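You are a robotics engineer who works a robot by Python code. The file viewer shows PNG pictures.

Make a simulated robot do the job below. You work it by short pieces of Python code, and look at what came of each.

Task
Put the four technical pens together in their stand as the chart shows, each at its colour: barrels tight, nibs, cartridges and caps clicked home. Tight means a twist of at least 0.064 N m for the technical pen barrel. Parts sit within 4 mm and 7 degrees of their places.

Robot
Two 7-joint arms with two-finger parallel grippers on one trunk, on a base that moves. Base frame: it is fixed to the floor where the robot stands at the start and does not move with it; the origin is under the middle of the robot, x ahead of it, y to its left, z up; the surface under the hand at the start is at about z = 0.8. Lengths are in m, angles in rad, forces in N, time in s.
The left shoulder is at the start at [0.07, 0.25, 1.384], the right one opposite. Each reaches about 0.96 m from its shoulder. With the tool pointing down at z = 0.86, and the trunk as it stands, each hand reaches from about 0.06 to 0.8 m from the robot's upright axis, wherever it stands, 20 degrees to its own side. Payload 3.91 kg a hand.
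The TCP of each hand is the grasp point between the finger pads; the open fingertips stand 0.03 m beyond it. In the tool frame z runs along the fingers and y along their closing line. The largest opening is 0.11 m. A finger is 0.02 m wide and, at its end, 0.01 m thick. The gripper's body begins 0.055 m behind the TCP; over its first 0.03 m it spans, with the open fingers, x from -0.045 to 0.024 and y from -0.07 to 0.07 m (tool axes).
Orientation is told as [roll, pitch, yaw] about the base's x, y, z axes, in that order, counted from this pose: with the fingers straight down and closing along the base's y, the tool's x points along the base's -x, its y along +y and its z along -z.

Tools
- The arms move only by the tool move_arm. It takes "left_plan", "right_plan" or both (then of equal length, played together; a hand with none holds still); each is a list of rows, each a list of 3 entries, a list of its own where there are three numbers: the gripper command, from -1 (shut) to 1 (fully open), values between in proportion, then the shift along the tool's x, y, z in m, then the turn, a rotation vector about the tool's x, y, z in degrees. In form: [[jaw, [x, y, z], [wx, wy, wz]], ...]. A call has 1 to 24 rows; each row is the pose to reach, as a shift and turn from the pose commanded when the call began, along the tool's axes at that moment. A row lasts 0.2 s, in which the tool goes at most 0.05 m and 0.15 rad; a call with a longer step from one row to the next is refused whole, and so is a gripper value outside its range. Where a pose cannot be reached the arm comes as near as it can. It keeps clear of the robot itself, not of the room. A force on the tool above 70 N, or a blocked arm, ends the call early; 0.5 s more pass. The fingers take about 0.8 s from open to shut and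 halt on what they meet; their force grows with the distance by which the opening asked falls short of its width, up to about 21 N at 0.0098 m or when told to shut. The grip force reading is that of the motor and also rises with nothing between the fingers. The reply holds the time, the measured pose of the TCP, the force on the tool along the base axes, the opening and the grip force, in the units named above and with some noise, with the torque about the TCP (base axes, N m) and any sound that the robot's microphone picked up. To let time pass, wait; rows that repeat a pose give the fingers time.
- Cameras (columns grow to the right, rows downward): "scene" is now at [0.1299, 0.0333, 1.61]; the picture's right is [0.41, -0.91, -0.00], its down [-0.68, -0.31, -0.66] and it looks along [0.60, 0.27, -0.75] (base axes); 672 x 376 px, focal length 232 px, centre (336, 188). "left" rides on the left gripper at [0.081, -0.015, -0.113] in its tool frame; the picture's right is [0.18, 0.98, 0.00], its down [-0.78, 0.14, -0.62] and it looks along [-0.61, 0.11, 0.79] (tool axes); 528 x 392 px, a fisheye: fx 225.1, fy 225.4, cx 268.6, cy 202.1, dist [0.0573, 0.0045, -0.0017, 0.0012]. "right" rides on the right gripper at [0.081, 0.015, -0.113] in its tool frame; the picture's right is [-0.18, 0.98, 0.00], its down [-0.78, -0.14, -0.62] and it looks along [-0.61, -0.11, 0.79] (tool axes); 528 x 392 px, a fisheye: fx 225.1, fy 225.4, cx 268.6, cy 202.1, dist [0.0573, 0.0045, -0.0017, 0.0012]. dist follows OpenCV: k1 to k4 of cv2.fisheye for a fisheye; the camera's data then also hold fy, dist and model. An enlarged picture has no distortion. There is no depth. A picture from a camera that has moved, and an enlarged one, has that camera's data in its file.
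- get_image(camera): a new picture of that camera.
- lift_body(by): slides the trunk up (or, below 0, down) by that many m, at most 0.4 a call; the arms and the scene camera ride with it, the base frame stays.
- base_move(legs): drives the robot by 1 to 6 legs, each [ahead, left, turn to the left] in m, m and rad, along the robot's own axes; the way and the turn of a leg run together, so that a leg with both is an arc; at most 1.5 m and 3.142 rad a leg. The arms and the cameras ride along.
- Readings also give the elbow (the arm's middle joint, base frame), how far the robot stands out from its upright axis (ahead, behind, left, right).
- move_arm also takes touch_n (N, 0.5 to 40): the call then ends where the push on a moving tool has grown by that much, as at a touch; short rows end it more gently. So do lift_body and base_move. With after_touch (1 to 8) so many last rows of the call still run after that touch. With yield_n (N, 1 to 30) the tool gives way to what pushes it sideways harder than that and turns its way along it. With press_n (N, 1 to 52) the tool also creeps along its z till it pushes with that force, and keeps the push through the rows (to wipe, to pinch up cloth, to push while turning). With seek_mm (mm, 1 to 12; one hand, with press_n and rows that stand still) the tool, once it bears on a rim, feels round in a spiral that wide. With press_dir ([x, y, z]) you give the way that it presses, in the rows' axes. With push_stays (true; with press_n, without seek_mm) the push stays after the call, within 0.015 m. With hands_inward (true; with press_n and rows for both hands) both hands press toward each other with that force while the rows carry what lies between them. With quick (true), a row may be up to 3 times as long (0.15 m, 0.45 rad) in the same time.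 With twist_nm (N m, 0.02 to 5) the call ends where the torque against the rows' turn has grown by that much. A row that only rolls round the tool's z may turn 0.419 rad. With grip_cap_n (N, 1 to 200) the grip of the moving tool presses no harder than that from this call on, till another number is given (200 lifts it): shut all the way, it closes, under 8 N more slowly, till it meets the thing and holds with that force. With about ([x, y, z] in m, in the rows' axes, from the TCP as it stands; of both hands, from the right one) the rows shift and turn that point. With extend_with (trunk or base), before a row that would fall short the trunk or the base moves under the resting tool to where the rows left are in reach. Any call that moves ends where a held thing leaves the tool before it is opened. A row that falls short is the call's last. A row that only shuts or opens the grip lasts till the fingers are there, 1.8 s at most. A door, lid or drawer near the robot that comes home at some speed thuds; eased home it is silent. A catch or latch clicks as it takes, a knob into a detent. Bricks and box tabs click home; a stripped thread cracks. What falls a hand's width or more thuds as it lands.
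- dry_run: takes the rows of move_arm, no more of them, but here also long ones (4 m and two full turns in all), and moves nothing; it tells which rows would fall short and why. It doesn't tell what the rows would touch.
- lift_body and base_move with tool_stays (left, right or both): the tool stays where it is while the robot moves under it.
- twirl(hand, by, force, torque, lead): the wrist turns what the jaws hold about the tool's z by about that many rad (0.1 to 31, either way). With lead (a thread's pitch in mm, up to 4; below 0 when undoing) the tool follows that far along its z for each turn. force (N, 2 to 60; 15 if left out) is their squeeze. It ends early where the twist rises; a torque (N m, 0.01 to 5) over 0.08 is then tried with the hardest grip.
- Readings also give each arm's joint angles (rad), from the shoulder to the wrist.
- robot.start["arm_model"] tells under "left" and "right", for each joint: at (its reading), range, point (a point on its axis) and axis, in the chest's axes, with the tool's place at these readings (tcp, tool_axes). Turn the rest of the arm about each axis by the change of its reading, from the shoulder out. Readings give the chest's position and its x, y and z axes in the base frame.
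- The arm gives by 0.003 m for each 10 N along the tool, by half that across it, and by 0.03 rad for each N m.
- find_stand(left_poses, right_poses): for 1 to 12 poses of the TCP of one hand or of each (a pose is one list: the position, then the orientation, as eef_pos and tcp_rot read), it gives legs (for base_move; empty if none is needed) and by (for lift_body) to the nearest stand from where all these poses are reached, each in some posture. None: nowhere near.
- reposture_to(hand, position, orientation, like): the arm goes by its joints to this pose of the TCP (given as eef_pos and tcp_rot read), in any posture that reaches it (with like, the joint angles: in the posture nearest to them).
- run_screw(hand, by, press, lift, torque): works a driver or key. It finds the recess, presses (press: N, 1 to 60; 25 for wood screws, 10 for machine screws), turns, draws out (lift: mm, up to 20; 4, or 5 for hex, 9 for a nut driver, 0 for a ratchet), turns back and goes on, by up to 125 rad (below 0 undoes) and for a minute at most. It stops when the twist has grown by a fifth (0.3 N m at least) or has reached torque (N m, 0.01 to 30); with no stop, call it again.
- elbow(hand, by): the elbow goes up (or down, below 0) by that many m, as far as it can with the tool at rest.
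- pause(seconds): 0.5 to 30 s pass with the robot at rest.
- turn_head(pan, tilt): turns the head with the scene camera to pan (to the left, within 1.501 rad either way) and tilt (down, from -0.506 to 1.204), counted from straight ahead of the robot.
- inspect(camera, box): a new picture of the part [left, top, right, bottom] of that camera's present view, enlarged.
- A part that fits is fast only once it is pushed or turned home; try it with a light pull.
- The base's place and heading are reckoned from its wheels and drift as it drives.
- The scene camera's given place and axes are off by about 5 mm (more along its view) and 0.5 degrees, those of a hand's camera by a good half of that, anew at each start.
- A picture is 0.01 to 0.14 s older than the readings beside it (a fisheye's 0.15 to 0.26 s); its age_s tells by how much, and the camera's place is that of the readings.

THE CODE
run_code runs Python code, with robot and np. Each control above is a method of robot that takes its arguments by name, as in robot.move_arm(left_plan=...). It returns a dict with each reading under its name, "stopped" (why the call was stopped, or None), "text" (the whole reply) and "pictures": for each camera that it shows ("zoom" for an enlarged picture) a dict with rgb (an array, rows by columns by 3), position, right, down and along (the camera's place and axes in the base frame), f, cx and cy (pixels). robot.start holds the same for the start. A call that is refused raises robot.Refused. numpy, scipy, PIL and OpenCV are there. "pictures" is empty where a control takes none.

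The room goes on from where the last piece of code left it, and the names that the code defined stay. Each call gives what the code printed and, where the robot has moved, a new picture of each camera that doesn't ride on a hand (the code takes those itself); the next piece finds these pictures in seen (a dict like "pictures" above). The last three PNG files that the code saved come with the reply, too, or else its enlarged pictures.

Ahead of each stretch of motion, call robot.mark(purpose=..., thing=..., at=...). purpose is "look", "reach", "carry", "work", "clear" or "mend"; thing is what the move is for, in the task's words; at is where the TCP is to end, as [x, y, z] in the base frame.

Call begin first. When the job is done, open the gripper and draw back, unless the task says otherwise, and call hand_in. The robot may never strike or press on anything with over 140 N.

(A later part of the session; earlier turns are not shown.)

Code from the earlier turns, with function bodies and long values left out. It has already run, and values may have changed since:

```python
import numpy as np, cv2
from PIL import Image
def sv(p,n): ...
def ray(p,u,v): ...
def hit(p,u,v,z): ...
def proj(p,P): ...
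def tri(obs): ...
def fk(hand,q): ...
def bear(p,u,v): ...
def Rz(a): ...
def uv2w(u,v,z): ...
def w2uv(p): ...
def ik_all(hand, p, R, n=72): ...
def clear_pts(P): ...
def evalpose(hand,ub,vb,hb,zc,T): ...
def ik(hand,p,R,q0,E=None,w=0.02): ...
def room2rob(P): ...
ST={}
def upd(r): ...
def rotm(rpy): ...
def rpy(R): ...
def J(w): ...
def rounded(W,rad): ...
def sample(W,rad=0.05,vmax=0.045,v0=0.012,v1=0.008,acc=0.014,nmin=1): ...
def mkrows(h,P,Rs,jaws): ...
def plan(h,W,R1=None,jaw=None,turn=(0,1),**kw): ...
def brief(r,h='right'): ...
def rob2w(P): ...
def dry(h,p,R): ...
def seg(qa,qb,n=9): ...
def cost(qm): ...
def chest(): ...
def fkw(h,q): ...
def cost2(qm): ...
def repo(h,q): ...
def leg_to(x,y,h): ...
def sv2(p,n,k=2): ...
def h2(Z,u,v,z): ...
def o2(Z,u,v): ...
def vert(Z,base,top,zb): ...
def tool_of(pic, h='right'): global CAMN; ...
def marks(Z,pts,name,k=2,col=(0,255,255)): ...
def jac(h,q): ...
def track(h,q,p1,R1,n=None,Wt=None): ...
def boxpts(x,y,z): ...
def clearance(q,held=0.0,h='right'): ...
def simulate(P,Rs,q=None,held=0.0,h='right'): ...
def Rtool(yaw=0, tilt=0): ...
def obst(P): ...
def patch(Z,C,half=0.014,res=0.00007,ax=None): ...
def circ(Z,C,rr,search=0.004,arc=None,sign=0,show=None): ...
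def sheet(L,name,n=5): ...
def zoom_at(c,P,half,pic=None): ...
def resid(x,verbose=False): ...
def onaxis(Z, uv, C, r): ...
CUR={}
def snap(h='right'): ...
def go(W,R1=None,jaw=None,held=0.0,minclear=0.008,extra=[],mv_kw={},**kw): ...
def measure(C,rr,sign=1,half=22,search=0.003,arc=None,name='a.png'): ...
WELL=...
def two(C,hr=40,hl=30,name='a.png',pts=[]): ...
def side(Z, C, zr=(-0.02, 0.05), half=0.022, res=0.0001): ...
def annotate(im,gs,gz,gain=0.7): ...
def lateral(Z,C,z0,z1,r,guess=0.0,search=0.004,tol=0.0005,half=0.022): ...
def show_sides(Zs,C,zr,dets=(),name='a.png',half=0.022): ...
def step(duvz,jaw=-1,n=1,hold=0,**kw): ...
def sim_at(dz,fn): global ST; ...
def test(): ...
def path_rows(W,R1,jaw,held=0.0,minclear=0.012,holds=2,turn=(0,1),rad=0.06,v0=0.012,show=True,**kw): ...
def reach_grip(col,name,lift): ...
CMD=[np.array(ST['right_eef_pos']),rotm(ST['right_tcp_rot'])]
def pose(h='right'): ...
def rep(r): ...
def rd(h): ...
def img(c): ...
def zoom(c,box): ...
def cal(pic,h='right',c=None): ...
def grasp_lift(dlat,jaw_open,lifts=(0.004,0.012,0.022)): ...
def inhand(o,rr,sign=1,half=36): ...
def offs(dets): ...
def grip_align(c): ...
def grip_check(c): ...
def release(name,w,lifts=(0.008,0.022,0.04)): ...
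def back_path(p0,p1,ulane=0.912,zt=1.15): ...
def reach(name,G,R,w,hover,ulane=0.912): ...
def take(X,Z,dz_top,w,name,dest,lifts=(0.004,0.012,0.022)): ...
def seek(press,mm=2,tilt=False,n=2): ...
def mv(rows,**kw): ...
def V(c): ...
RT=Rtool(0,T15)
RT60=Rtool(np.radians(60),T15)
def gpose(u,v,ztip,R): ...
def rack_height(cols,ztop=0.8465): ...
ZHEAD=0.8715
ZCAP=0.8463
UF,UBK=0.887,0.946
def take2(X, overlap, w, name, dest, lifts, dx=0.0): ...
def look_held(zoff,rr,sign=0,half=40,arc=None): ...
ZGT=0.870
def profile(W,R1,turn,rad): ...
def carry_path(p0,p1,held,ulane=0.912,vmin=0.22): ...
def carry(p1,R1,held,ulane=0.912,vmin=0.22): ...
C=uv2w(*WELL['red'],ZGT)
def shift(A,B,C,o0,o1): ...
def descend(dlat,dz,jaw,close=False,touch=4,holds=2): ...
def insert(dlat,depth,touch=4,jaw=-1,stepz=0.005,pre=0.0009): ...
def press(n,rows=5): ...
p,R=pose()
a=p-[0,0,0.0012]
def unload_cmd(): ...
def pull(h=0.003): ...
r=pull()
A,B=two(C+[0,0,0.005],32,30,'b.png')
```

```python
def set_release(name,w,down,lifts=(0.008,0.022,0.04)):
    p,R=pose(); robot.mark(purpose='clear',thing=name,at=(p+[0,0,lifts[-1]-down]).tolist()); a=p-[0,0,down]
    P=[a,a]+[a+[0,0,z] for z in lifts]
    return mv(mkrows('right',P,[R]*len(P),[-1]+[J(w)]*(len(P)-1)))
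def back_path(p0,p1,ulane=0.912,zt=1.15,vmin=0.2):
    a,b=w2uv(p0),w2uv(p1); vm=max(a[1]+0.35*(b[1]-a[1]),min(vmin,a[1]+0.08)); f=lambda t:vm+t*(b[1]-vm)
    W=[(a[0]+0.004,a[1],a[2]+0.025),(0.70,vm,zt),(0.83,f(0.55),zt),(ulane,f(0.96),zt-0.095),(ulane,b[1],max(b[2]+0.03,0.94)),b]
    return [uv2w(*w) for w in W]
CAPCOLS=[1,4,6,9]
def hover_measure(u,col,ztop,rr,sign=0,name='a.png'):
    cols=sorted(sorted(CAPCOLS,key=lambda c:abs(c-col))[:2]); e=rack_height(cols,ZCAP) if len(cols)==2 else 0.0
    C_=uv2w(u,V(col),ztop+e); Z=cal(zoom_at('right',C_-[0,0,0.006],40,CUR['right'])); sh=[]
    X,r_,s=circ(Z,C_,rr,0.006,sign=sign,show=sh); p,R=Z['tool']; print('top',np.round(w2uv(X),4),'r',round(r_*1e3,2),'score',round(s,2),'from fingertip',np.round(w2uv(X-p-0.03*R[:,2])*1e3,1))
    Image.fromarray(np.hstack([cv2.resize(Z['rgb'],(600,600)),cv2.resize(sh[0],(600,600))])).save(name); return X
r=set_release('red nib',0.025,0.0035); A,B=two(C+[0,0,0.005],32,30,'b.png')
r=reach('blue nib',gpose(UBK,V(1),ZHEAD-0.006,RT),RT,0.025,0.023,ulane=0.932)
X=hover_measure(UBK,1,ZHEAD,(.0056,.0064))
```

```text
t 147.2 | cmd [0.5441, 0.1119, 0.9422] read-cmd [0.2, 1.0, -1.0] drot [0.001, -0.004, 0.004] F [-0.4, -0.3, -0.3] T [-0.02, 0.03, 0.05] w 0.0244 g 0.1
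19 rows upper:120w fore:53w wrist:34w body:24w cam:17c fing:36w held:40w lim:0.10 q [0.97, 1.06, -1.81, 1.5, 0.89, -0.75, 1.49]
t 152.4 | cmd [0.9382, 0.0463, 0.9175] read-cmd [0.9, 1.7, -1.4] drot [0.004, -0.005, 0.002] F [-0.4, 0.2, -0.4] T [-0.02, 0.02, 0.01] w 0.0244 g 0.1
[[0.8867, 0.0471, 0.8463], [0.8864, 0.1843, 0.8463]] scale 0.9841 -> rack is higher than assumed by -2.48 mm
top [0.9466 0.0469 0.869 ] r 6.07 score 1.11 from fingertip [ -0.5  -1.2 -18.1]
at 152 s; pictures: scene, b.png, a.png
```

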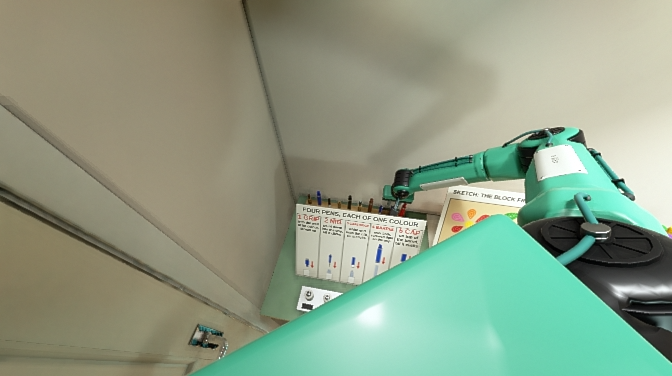

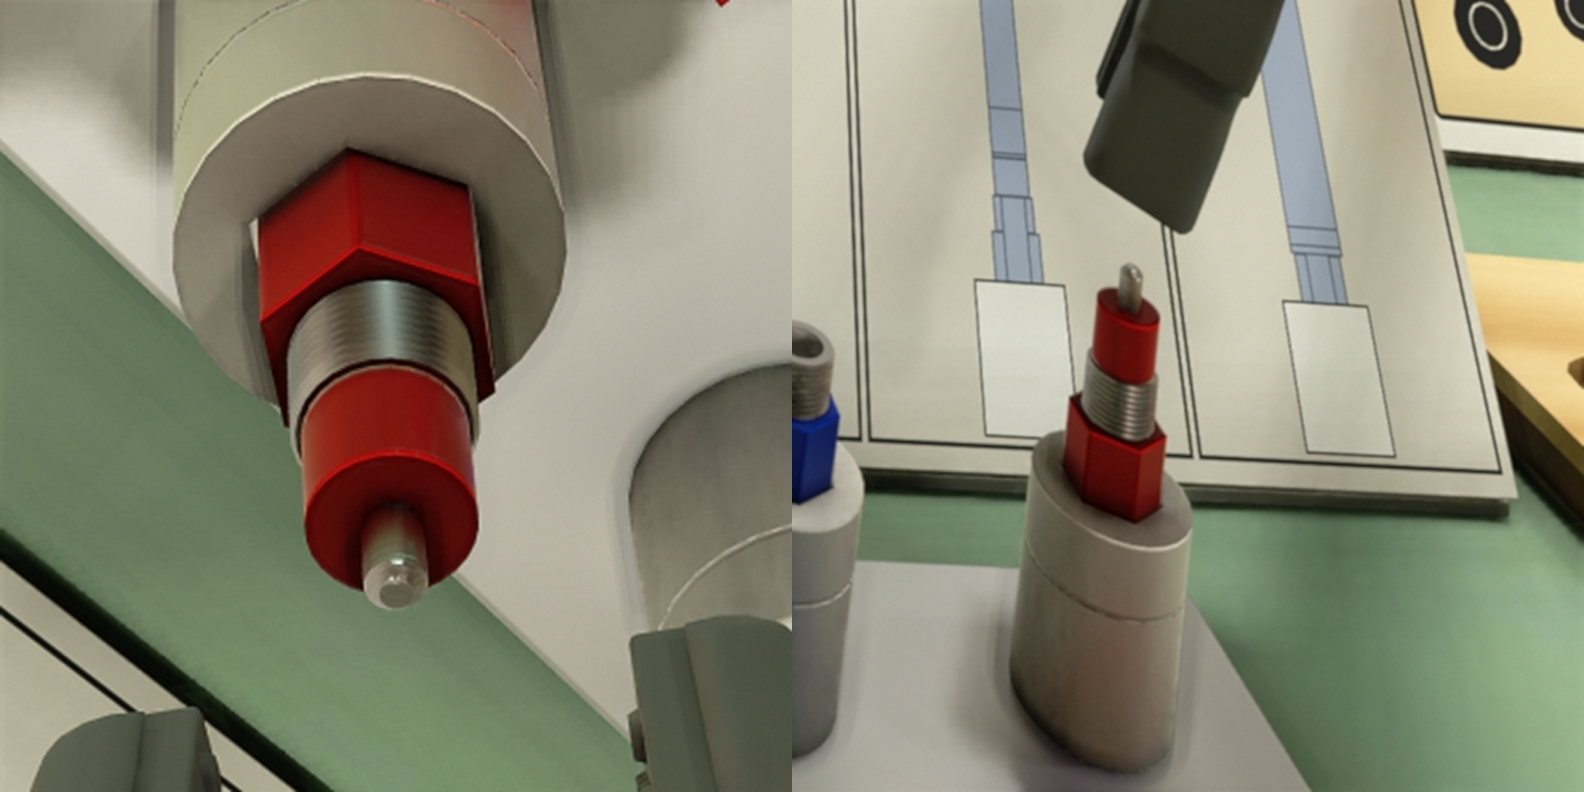

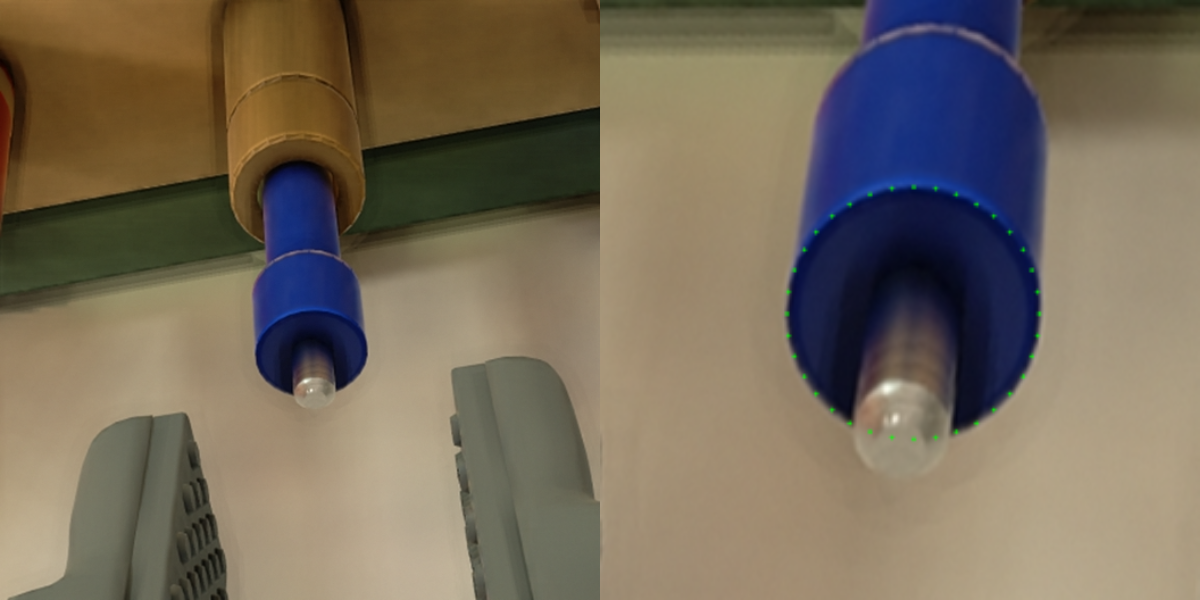

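```python
def nib_over(c,X):
    r=take2(X,0.006,0.025,c+' nib',gpose(*WELL[c],0.874,RT60),(0.004,0.014,0.028,0.044)); assert 0.0098<r['right_gripper_width']<0.0125
    look_held(0.006,(.0056,.0064))
    r=carry(gpose(*(WELL[c]+[-0.0005,0.0]),0.933,RT60),RT60,0.089,ulane=0.934)
    C=uv2w(*WELL[c],ZGT); A,B=two(C+[0,0,0.035],55,42,'b.png'); show_sides((A,B),C,(-0.025,0.08),half=0.022,name='c.png'); return A,B,C
A,B,C=nib_over('blue',X)
```

```text
t 153.9 | cmd [0.9378, 0.0451, 0.8933] read-cmd [-0.0, 0.3, -1.2] drot [0.007, -0.003, 0.002] F [0.4, 0.4, 0.0] T [0.02, -0.01, -0.02] w 0.0244 g 0.2
t 155.6 | cmd [0.9378, 0.0451, 0.9373] read-cmd [-0.2, 1.3, 0.1] drot [0.007, -0.002, 0.002] F [-0.4, -0.2, 0.3] T [-0.04, 0.0, -0.04] w 0.0105 g 20.9
held top from fingertip [ 0.55 -0.24  6.  ] r 6.02
20 rows upper:104w fore:54w wrist:35w body:26w cam:21c fing:38w held:27c lim:0.10 q [0.88, 0.73, -2.09, 2.22, 0.23, -1.22, 1.5]
t 160.8 | cmd [0.5436, 0.1768, 0.962] read-cmd [-0.0, 0.3, -0.8] drot [-0.0, -0.003, -0.003] F [0.1, -0.3, 0.9] T [0.02, 0.0, 0.0] w 0.0105 g 20.8
at 161 s; pictures: scene, a.png, b.png, c.png
```

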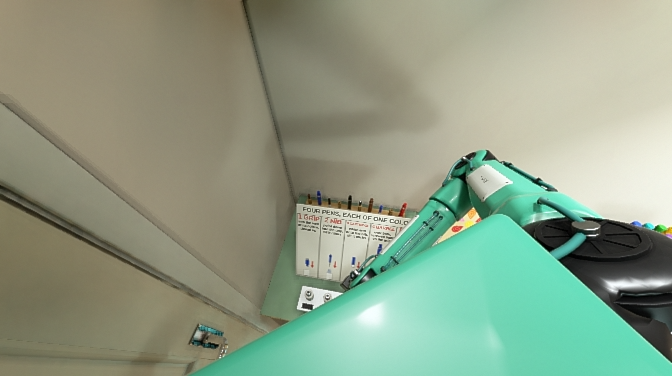

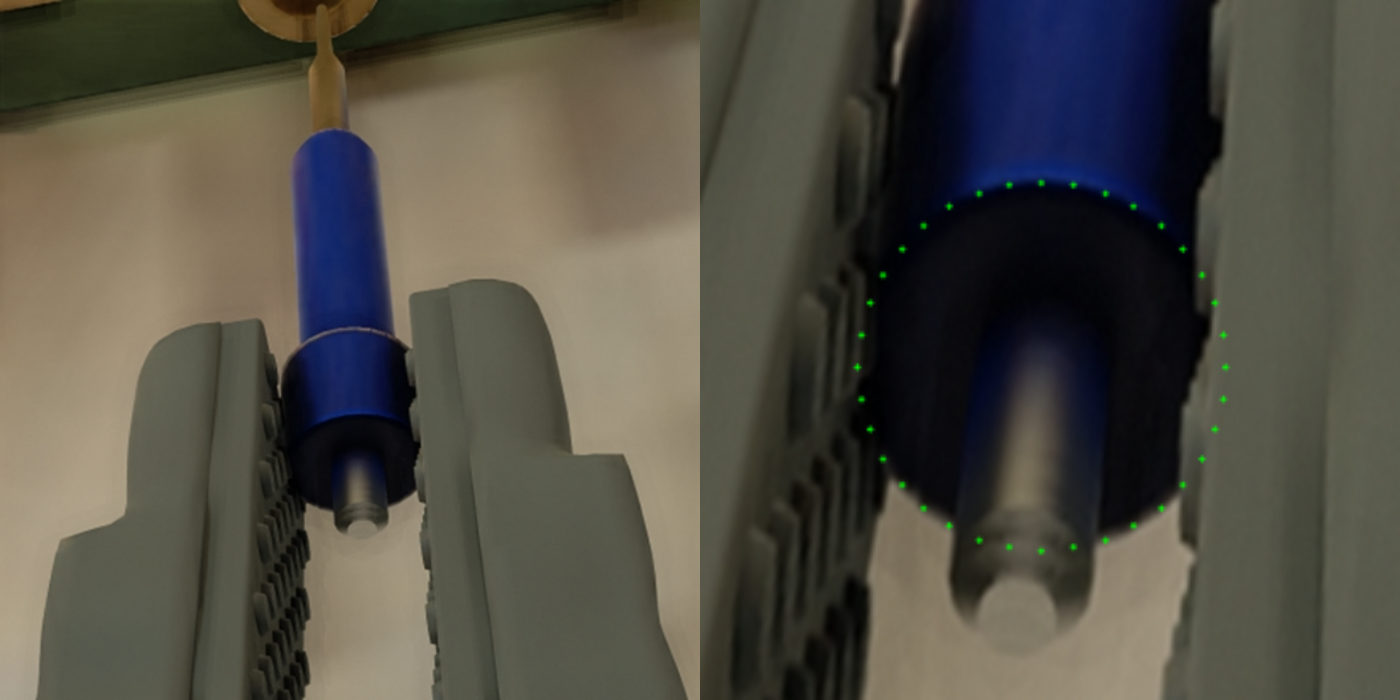

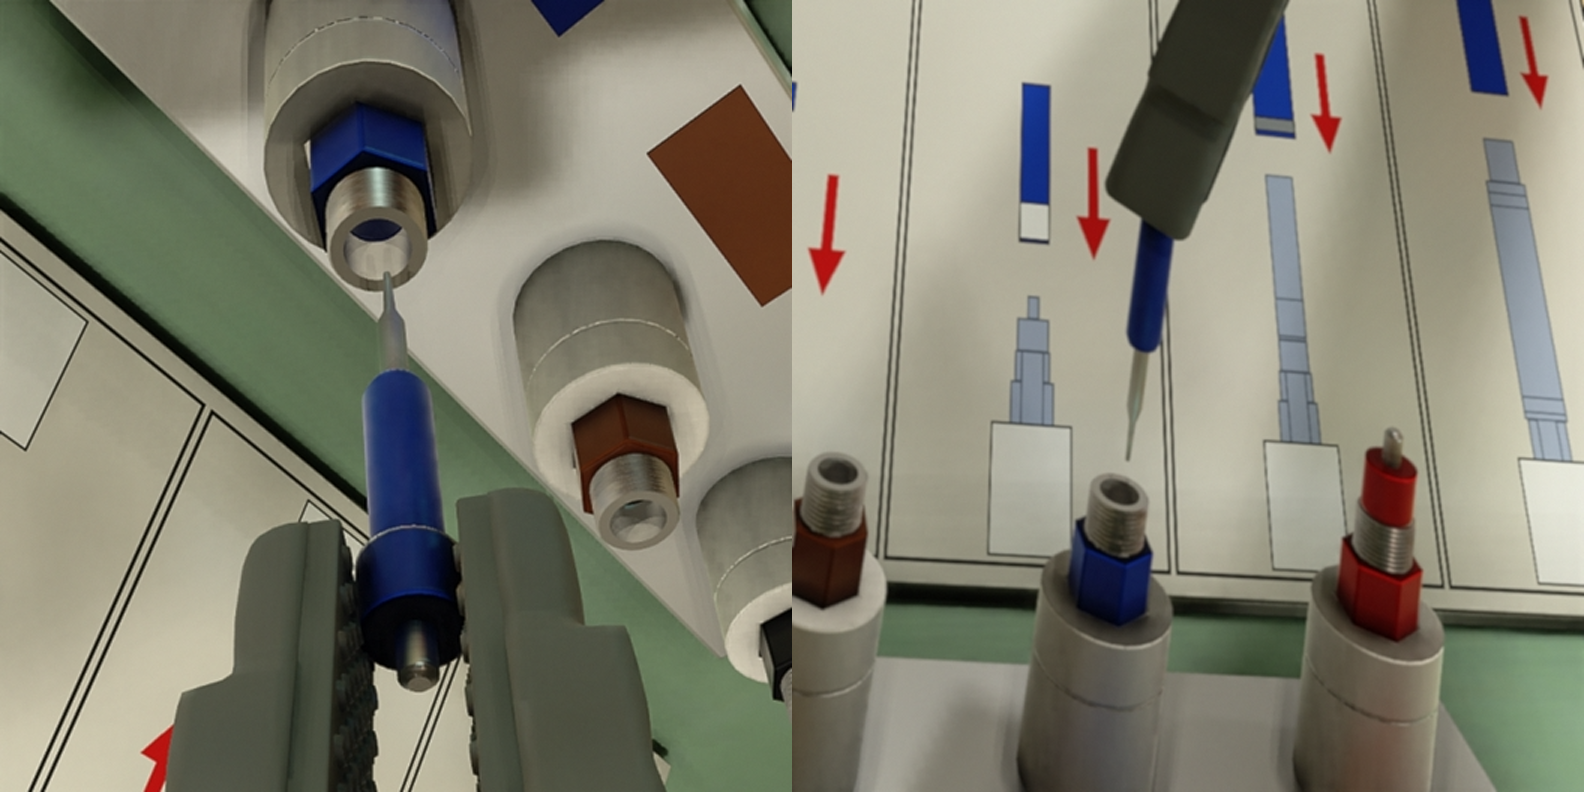

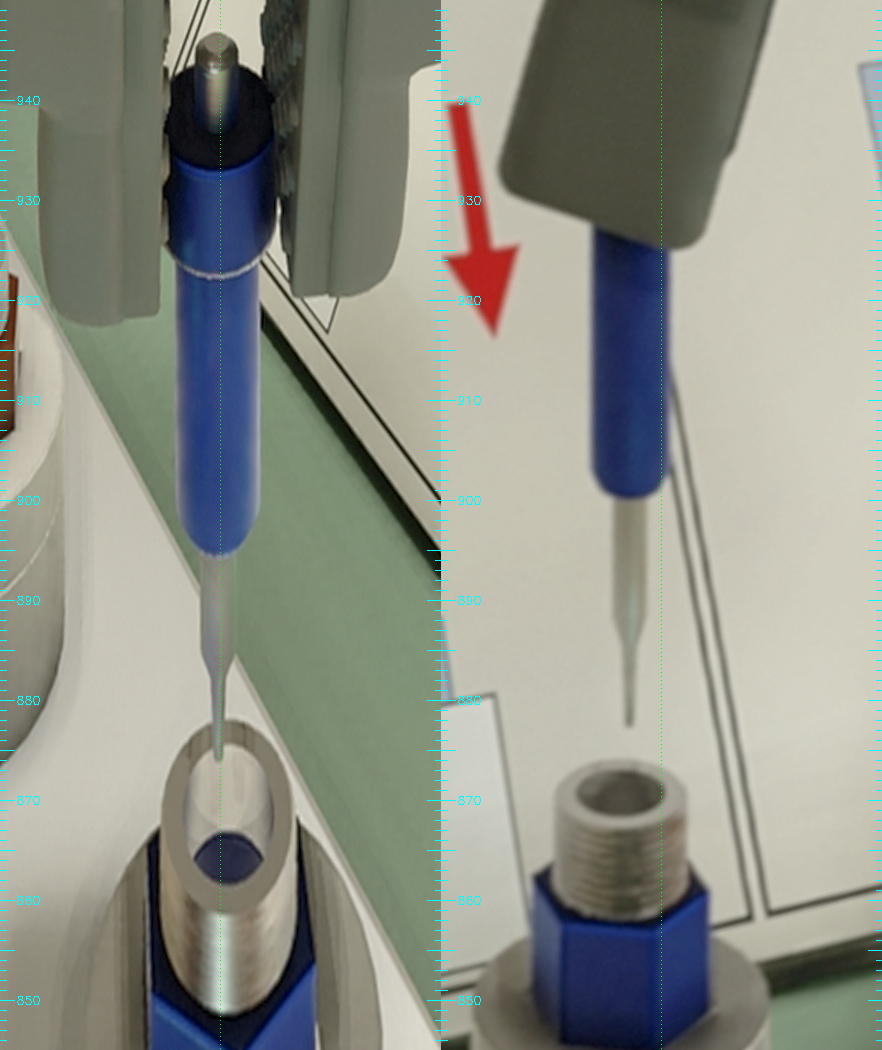

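```python
def glide(dlat,zlat,depth,touch=3,stepz=0.005):
    # the level shift is spread over the first zlat of the way down
    p,R=pose(); n=int(np.ceil(depth/stepz)); zs=depth*(np.arange(n)+1)/n
    P=[p+np.r_[dlat[:2],0]*min(1,z/zlat)-[0,0,z] for z in zs]
    z0=ST['right_eef_pos'][2]; r=mv(mkrows('right',P,[R]*n,[-1]*n),touch_n=touch); went=z0-r['right_eef_pos'][2]; print('went',round(went*1e3,1)); return r,went
def nib_in(c,d,gap):
    r,went=glide(d,0.022,gap+0.033)
    robot.mark(purpose='work',thing=c+' nib',at=(pose()[0]-[0,0,0.002]).tolist())
    if went<gap+0.02: r=seek(17,2,tilt=True)
    else: r=press(17)
    A,B=two(C+[0,0,0.005],32,30,'b.png'); show_sides((A,B),C,(-0.03,0.03),half=0.02); return r
r=nib_in('blue',shift(A,B,C,-1.1,0.9),0.031)
```

```text
shift [1.61 0.34 0.  ]
t 164.1 | cmd [0.5452, 0.1771, 0.9034] read-cmd [0.9, 0.1, -0.8] drot [0.002, -0.004, -0.003] F [0.2, 0.9, -0.5] T [0.09, 0.0, 0.05] w 0.0105 g 21.6
   >> heard: snap
   >> stopped in row 13 (right hand): the force on the tool changed by as much as was asked; the commanded pose now lies on the row's line, as far along as the tool got
went 58.6
t 165.3 | cmd [0.5452, 0.1771, 0.903] read-cmd [0.7, 0.2, -0.8] drot [0.006, -0.007, -0.004] F [2.8, 0.0, 16.2] T [0.08, -0.07, 0.0] w 0.0105 g 20.1
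sank 0.4 mean F [1.73, -0.07, 15.06]
at 165 s; pictures: scene, b.png, a.png
```

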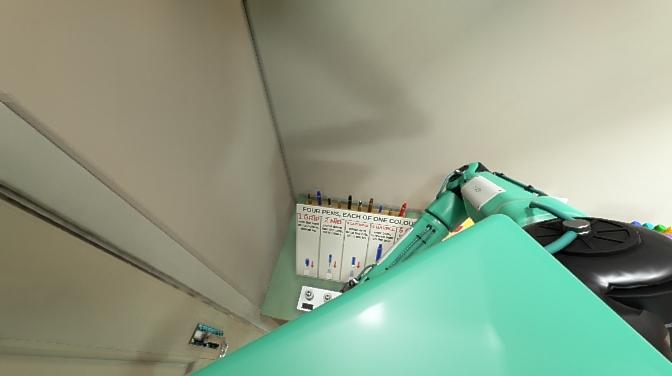

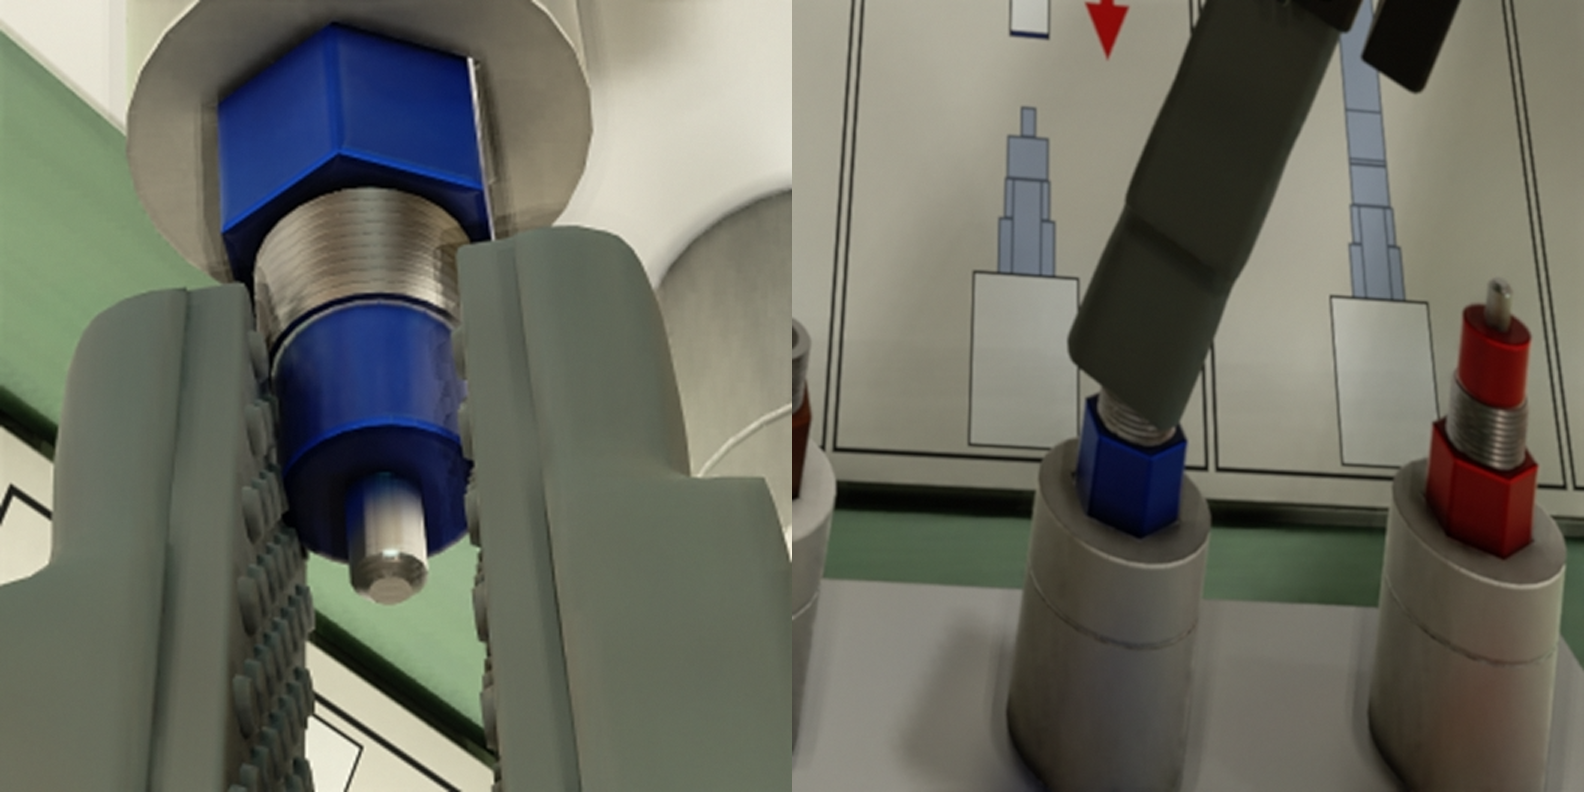

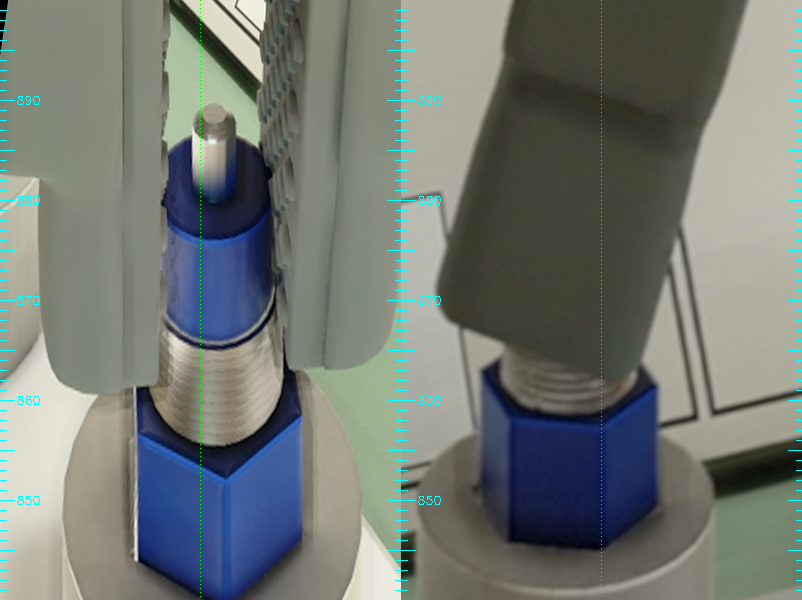

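```python
def pull_check(Pf,name='b.png',h=0.003):
    # Pf: a point on the part beneath; if the joint holds it keeps its place in the hand camera
    u,v=proj(cal(CUR['right']),Pf); box=[u-30,v-30,u+30,v+30]; Z0=zoom('right',box)
    r=pull(h); Z1=zoom('right',box); c=proj(cal(Z0),Pf).round().astype(int); k=45
    g=lambda Z:cv2.Sobel(cv2.GaussianBlur(Z['rgb'].astype(np.float32),(0,0),1.5),cv2.CV_32F,0,1)
    T=g(Z0)[c[1]-k:c[1]+k,c[0]-k:c[0]+k]; m=cv2.matchTemplate(g(Z1),T,cv2.TM_CCOEFF_NORMED); _,sc,_,loc=cv2.minMaxLoc(m)
    sft=(np.array(loc)+k-c)*np.linalg.norm(Pf-cal(Z0)['position'])/Z0['f']*1e3; print('part beneath slid in the picture by',np.round(sft,2),'mm, match',round(sc,2))
    snap('left'); ZL=zoom_at('left',Pf,30,CUR['left']); Image.fromarray(np.hstack([Z0['rgb'],Z1['rgb'],cv2.resize(ZL['rgb'][::-1,::-1],(528,528))])).save(name)
    return np.linalg.norm(sft)<0.8 and sc>0.6
def hexpt(c): return uv2w(*(WELL[c]-0.0085*np.array([0.5,0.866])),0.861)
assert pull_check(hexpt('blue'))
r=set_release('blue nib',0.025,0.0033)
r=reach('black nib',gpose(UBK,V(4),ZHEAD-0.006,RT),RT,0.025,0.023,ulane=0.932)
X=hover_measure(UBK,4,ZHEAD,(.0056,.0064))
```

```text
t 166.2 | cmd [0.5452, 0.1771, 0.9062] read-cmd [0.3, 0.2, -0.6] drot [0.005, -0.004, -0.004] F [-0.1, 1.8, 0.2] T [0.06, 0.01, -0.06] w 0.0105 g 20.4
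part beneath slid in the picture by [0. 0.] mm, match 0.99
t 167.8 | cmd [0.5452, 0.1771, 0.9429] read-cmd [-0.7, -0.9, -0.7] drot [0.005, -0.004, -0.004] F [1.0, -0.1, -0.1] T [-0.03, 0.0, 0.0] w 0.0246 g 0.1
19 rows upper:114w fore:52w wrist:33w body:23w cam:18c fing:35w held:39w lim:0.14 q [0.99, 0.81, -1.73, 1.37, 0.91, -0.91, 1.53]
t 172.1 | cmd [0.9382, 0.1843, 0.9175] read-cmd [0.4, -0.2, -1.5] drot [0.002, 0.001, 0.004] F [0.6, 0.3, 0.1] T [0.03, 0.03, -0.01] w 0.0246 g 0.0
[[0.8863, 0.1832, 0.8463], [0.8862, 0.275, 0.8463]] scale 0.9866 -> rack is higher than assumed by -2.1 mm
top [0.9455 0.1832 0.8694] r 6.13 score 0.99 from fingertip [ -0.8  -1.  -17.6]
at 172 s; pictures: scene, b.png, a.png
```

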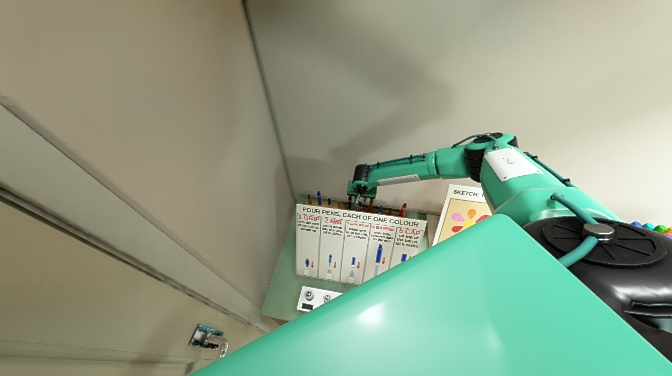

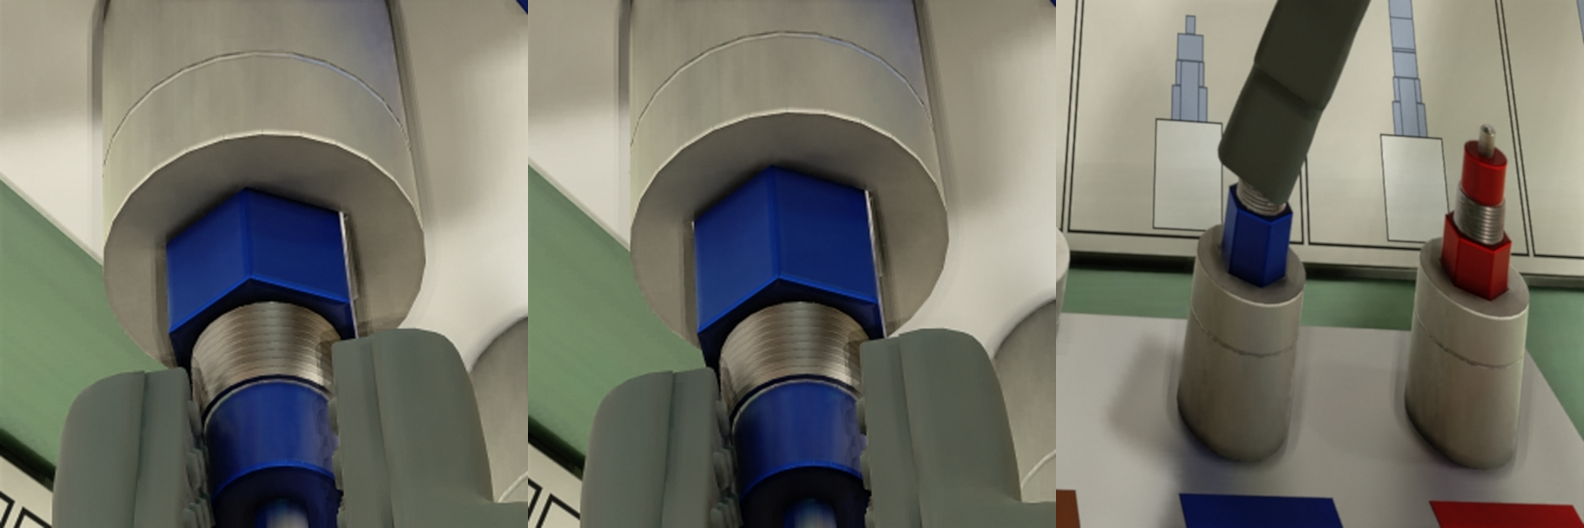

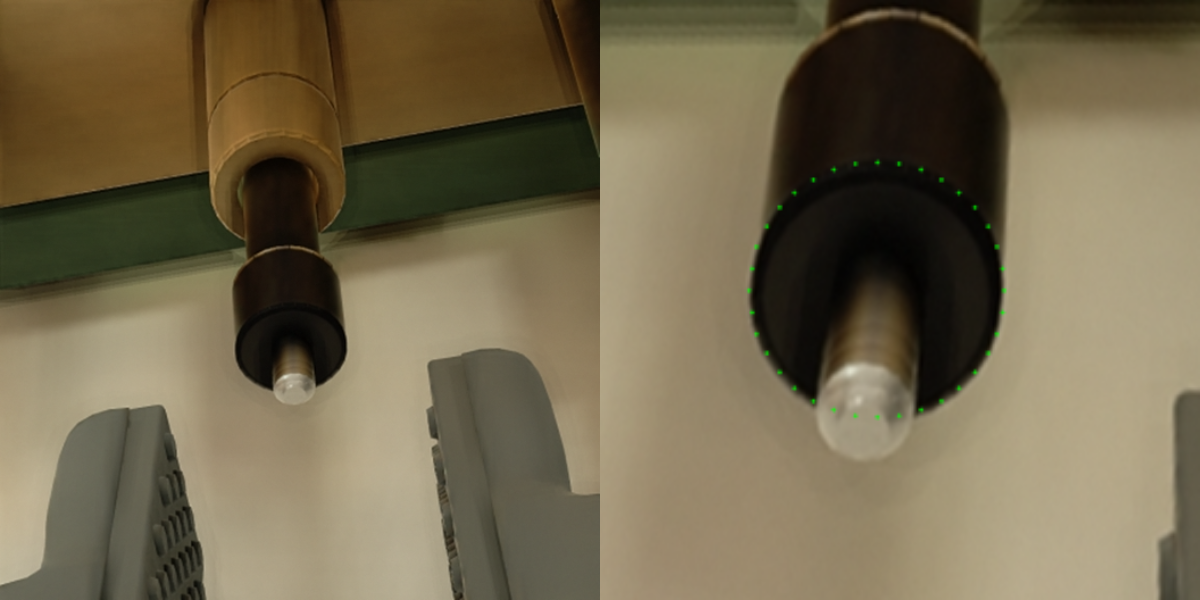

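```python
A,B,C=nib_over('black',X)
```

```text
t 173.7 | cmd [0.9374, 0.1833, 0.8939] read-cmd [-1.3, -0.3, -0.3] drot [0.002, 0.001, 0.004] F [1.0, -0.6, 0.7] T [-0.01, -0.03, 0.02] w 0.0246 g 0.0
t 176.0 | cmd [0.9374, 0.1833, 0.9379] read-cmd [-0.1, -0.3, 1.0] drot [0.002, 0.003, 0.004] F [-0.8, 0.1, -1.1] T [-0.01, 0.01, 0.03] w 0.0107 g 20.6
held top from fingertip [ 1.55 -0.33  6.  ] r 5.64
19 rows upper:94w fore:54w wrist:36w body:26w cam:21c fing:38w held:27c lim:0.23 q [0.98, 0.44, -2.0, 2.0, 0.48, -1.23, 1.49]
t 181.3 | cmd [0.5436, 0.3088, 0.962] read-cmd [0.7, -0.7, -0.2] drot [0.007, -0.003, -0.001] F [-0.5, 0.4, 0.1] T [0.03, 0.02, 0.0] w 0.0107 g 21.0
at 181 s; pictures: scene, a.png, b.png, c.png
```

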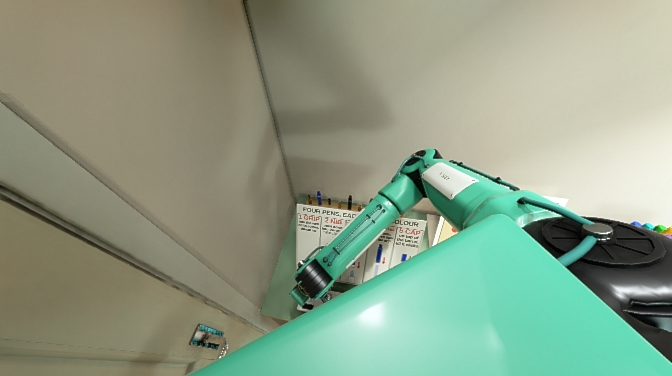

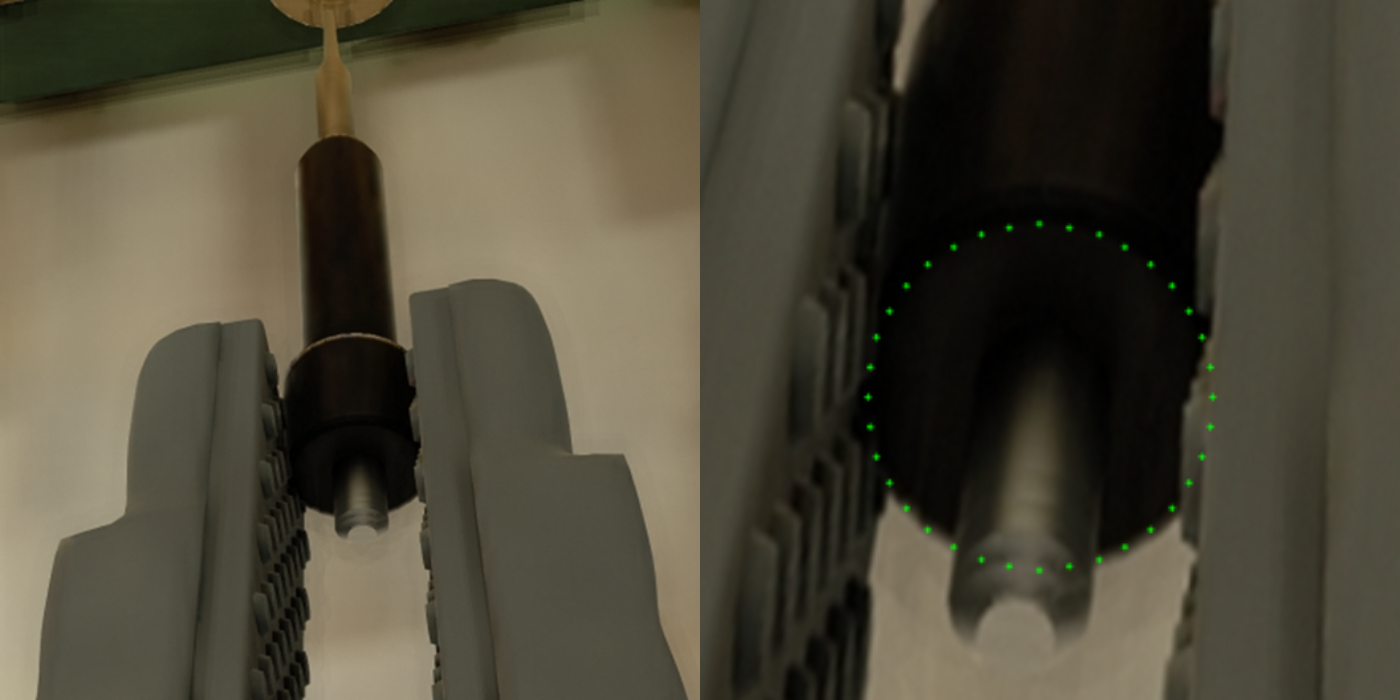

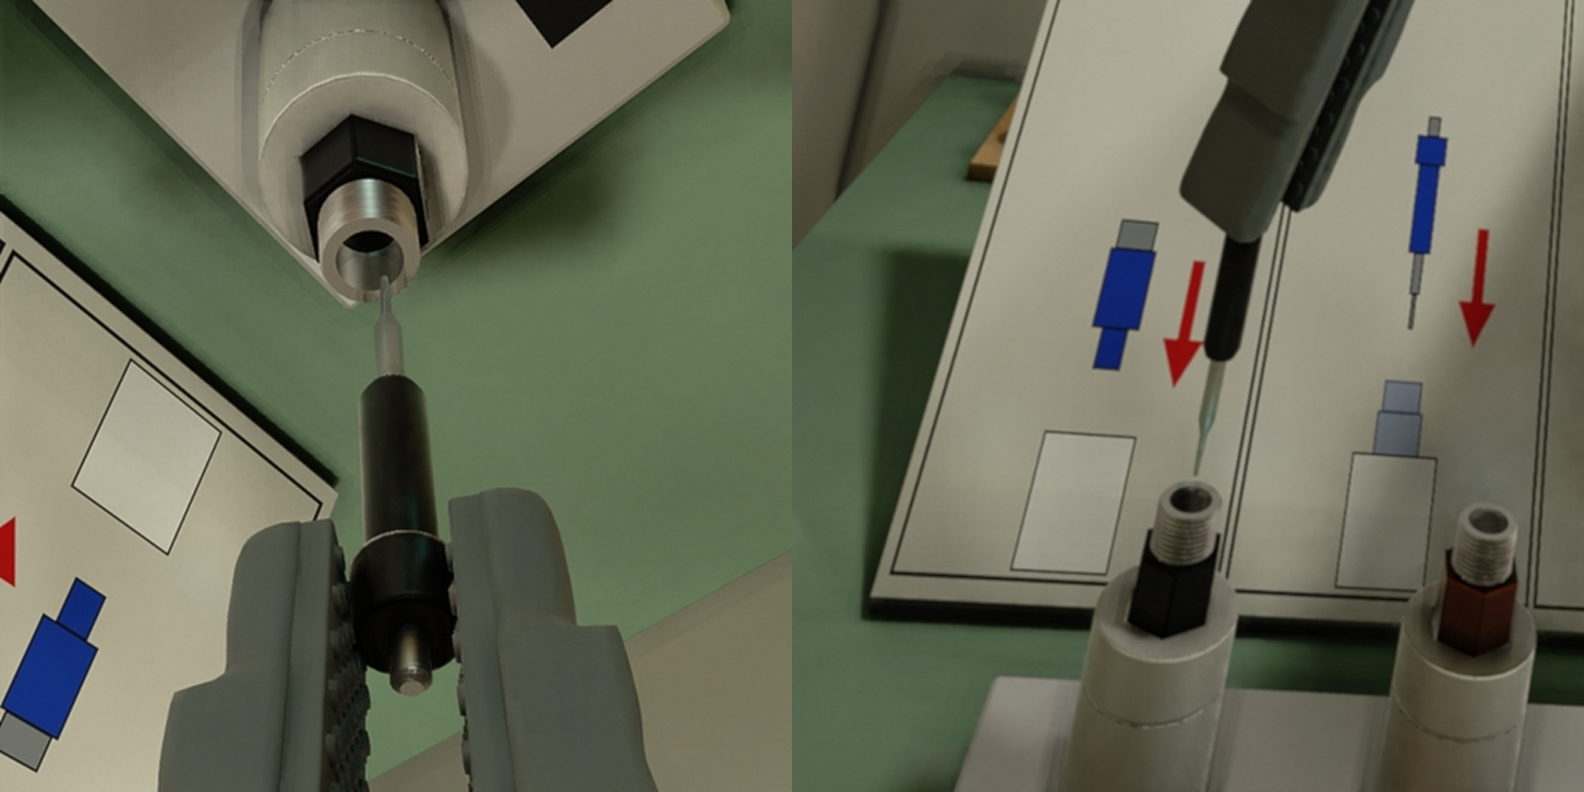

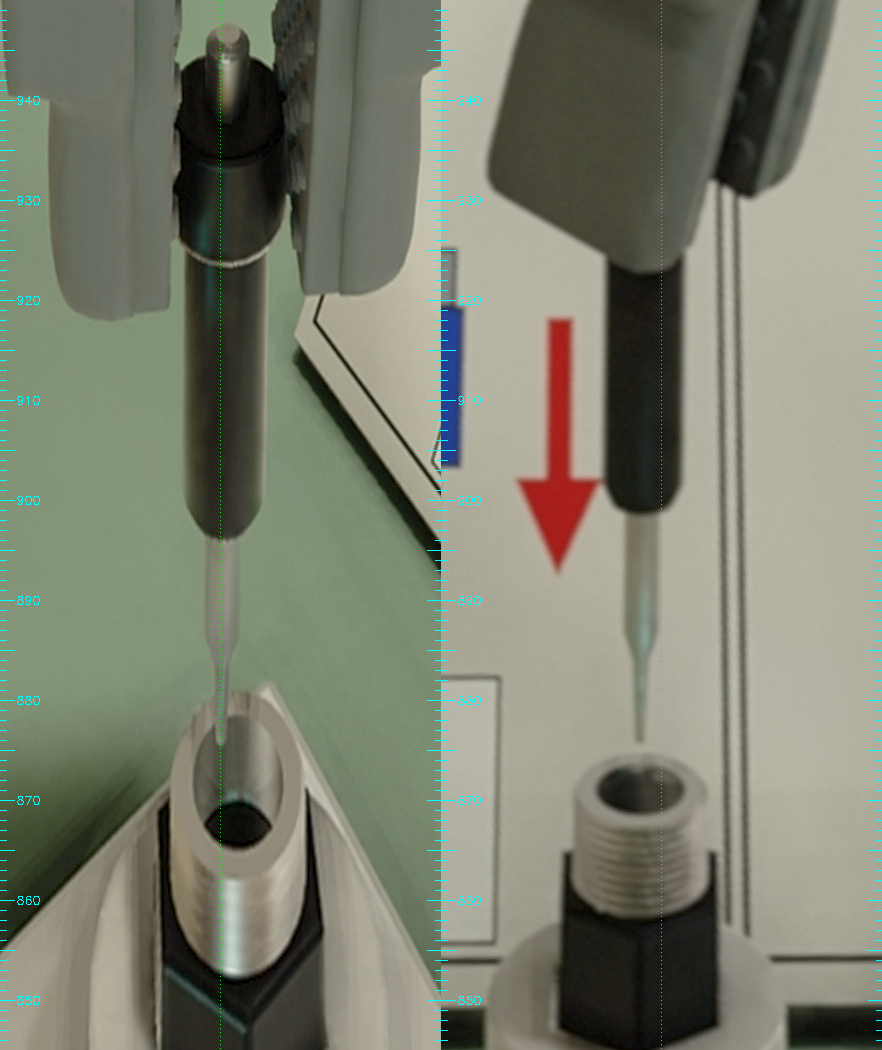

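```python
def nib_in(c,d,gap):
    r,went=glide(d,0.022,gap+0.033); snapd='snap' in r['text']
    robot.mark(purpose='work',thing=c+' nib',at=(pose()[0]-[0,0,0.002]).tolist())
    if went<gap+0.02: r=seek(14,2,tilt=True)
    else: r=press(12,rows=3 if snapd else 5)
    return snapd or 'snap' in r['text']
assert nib_in('black',shift(A,B,C,-1.4,0.25),0.029)
assert pull_check(hexpt('black'))
r=set_release('black nib',0.025,0.0033)
r=reach('brown nib',gpose(UBK,V(9),ZHEAD-0.006,RT),RT,0.025,0.023,ulane=0.932)
X=hover_measure(UBK,9,ZHEAD,(.0056,.0064))
```

```text
shift [1.9  0.25 0.  ]
t 183.4 | cmd [0.5455, 0.309, 0.9319] read-cmd [0.2, -0.5, -0.2] drot [0.007, -0.003, -0.001] F [-0.2, -0.3, -0.3] T [0.01, 0.03, -0.01] w 0.0107 g 21.1
   >> stopped in row 8 (right hand): the force on the tool changed by as much as was asked; the commanded pose now lies on the row's line, as far along as the tool got
went 30.1
t 187.2 | cmd [0.5463, 0.3095, 0.9019] read-cmd [0.0, 0.0, 0.0] drot [0.0, 0.0, 0.0] F [-2.1, -1.4, 3.0] T [-0.07, 0.06, -0.04] w 0.0107 g 20.3
   >> the right tool went since the first touch: [-0.0007, 0.0003, -0.0008]
   >> heard: snap
   >> stopped in row 2 (right hand): it sank and bears again, or is held from two sides; the commanded pose is now the measured one
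t 188.0 | cmd [0.5463, 0.3095, 0.9059] read-cmd [-0.6, 0.9, -0.9] drot [-0.001, 0.003, 0.001] F [-1.8, -1.0, 0.0] T [-0.08, 0.09, 0.0] w 0.0107 g 21.4
part beneath slid in the picture by [ 0.09 -0.09] mm, match 0.98
t 189.7 | cmd [0.5463, 0.3095, 0.9426] read-cmd [-1.1, -1.2, -0.9] drot [0.004, -0.004, -0.001] F [0.0, 0.0, -0.2] T [-0.02, -0.04, -0.03] w 0.0247 g 0.1
19 rows upper:98w fore:48l wrist:33w body:23l cam:19c fing:36w held:40w lim:0.42 q [1.02, 0.24, -1.6, 0.75, 1.0, -1.01, 1.37]
t 194.0 | cmd [0.9382, 0.4143, 0.9175] read-cmd [1.7, 0.1, -1.1] drot [0.005, -0.004, -0.003] F [0.9, -0.9, -1.5] T [0.02, 0.01, -0.01] w 0.0247 g 0.1
[[0.8876, 0.2745, 0.8463], [0.8878, 0.4137, 0.8463]] scale 0.9985 -> rack is higher than assumed by -0.24 mm
top [0.9464 0.4136 0.8713] r 6.03 score 1.07 from fingertip [ -1.4  -1.  -16.2]
at 194 s; pictures: scene, b.png, a.png
```

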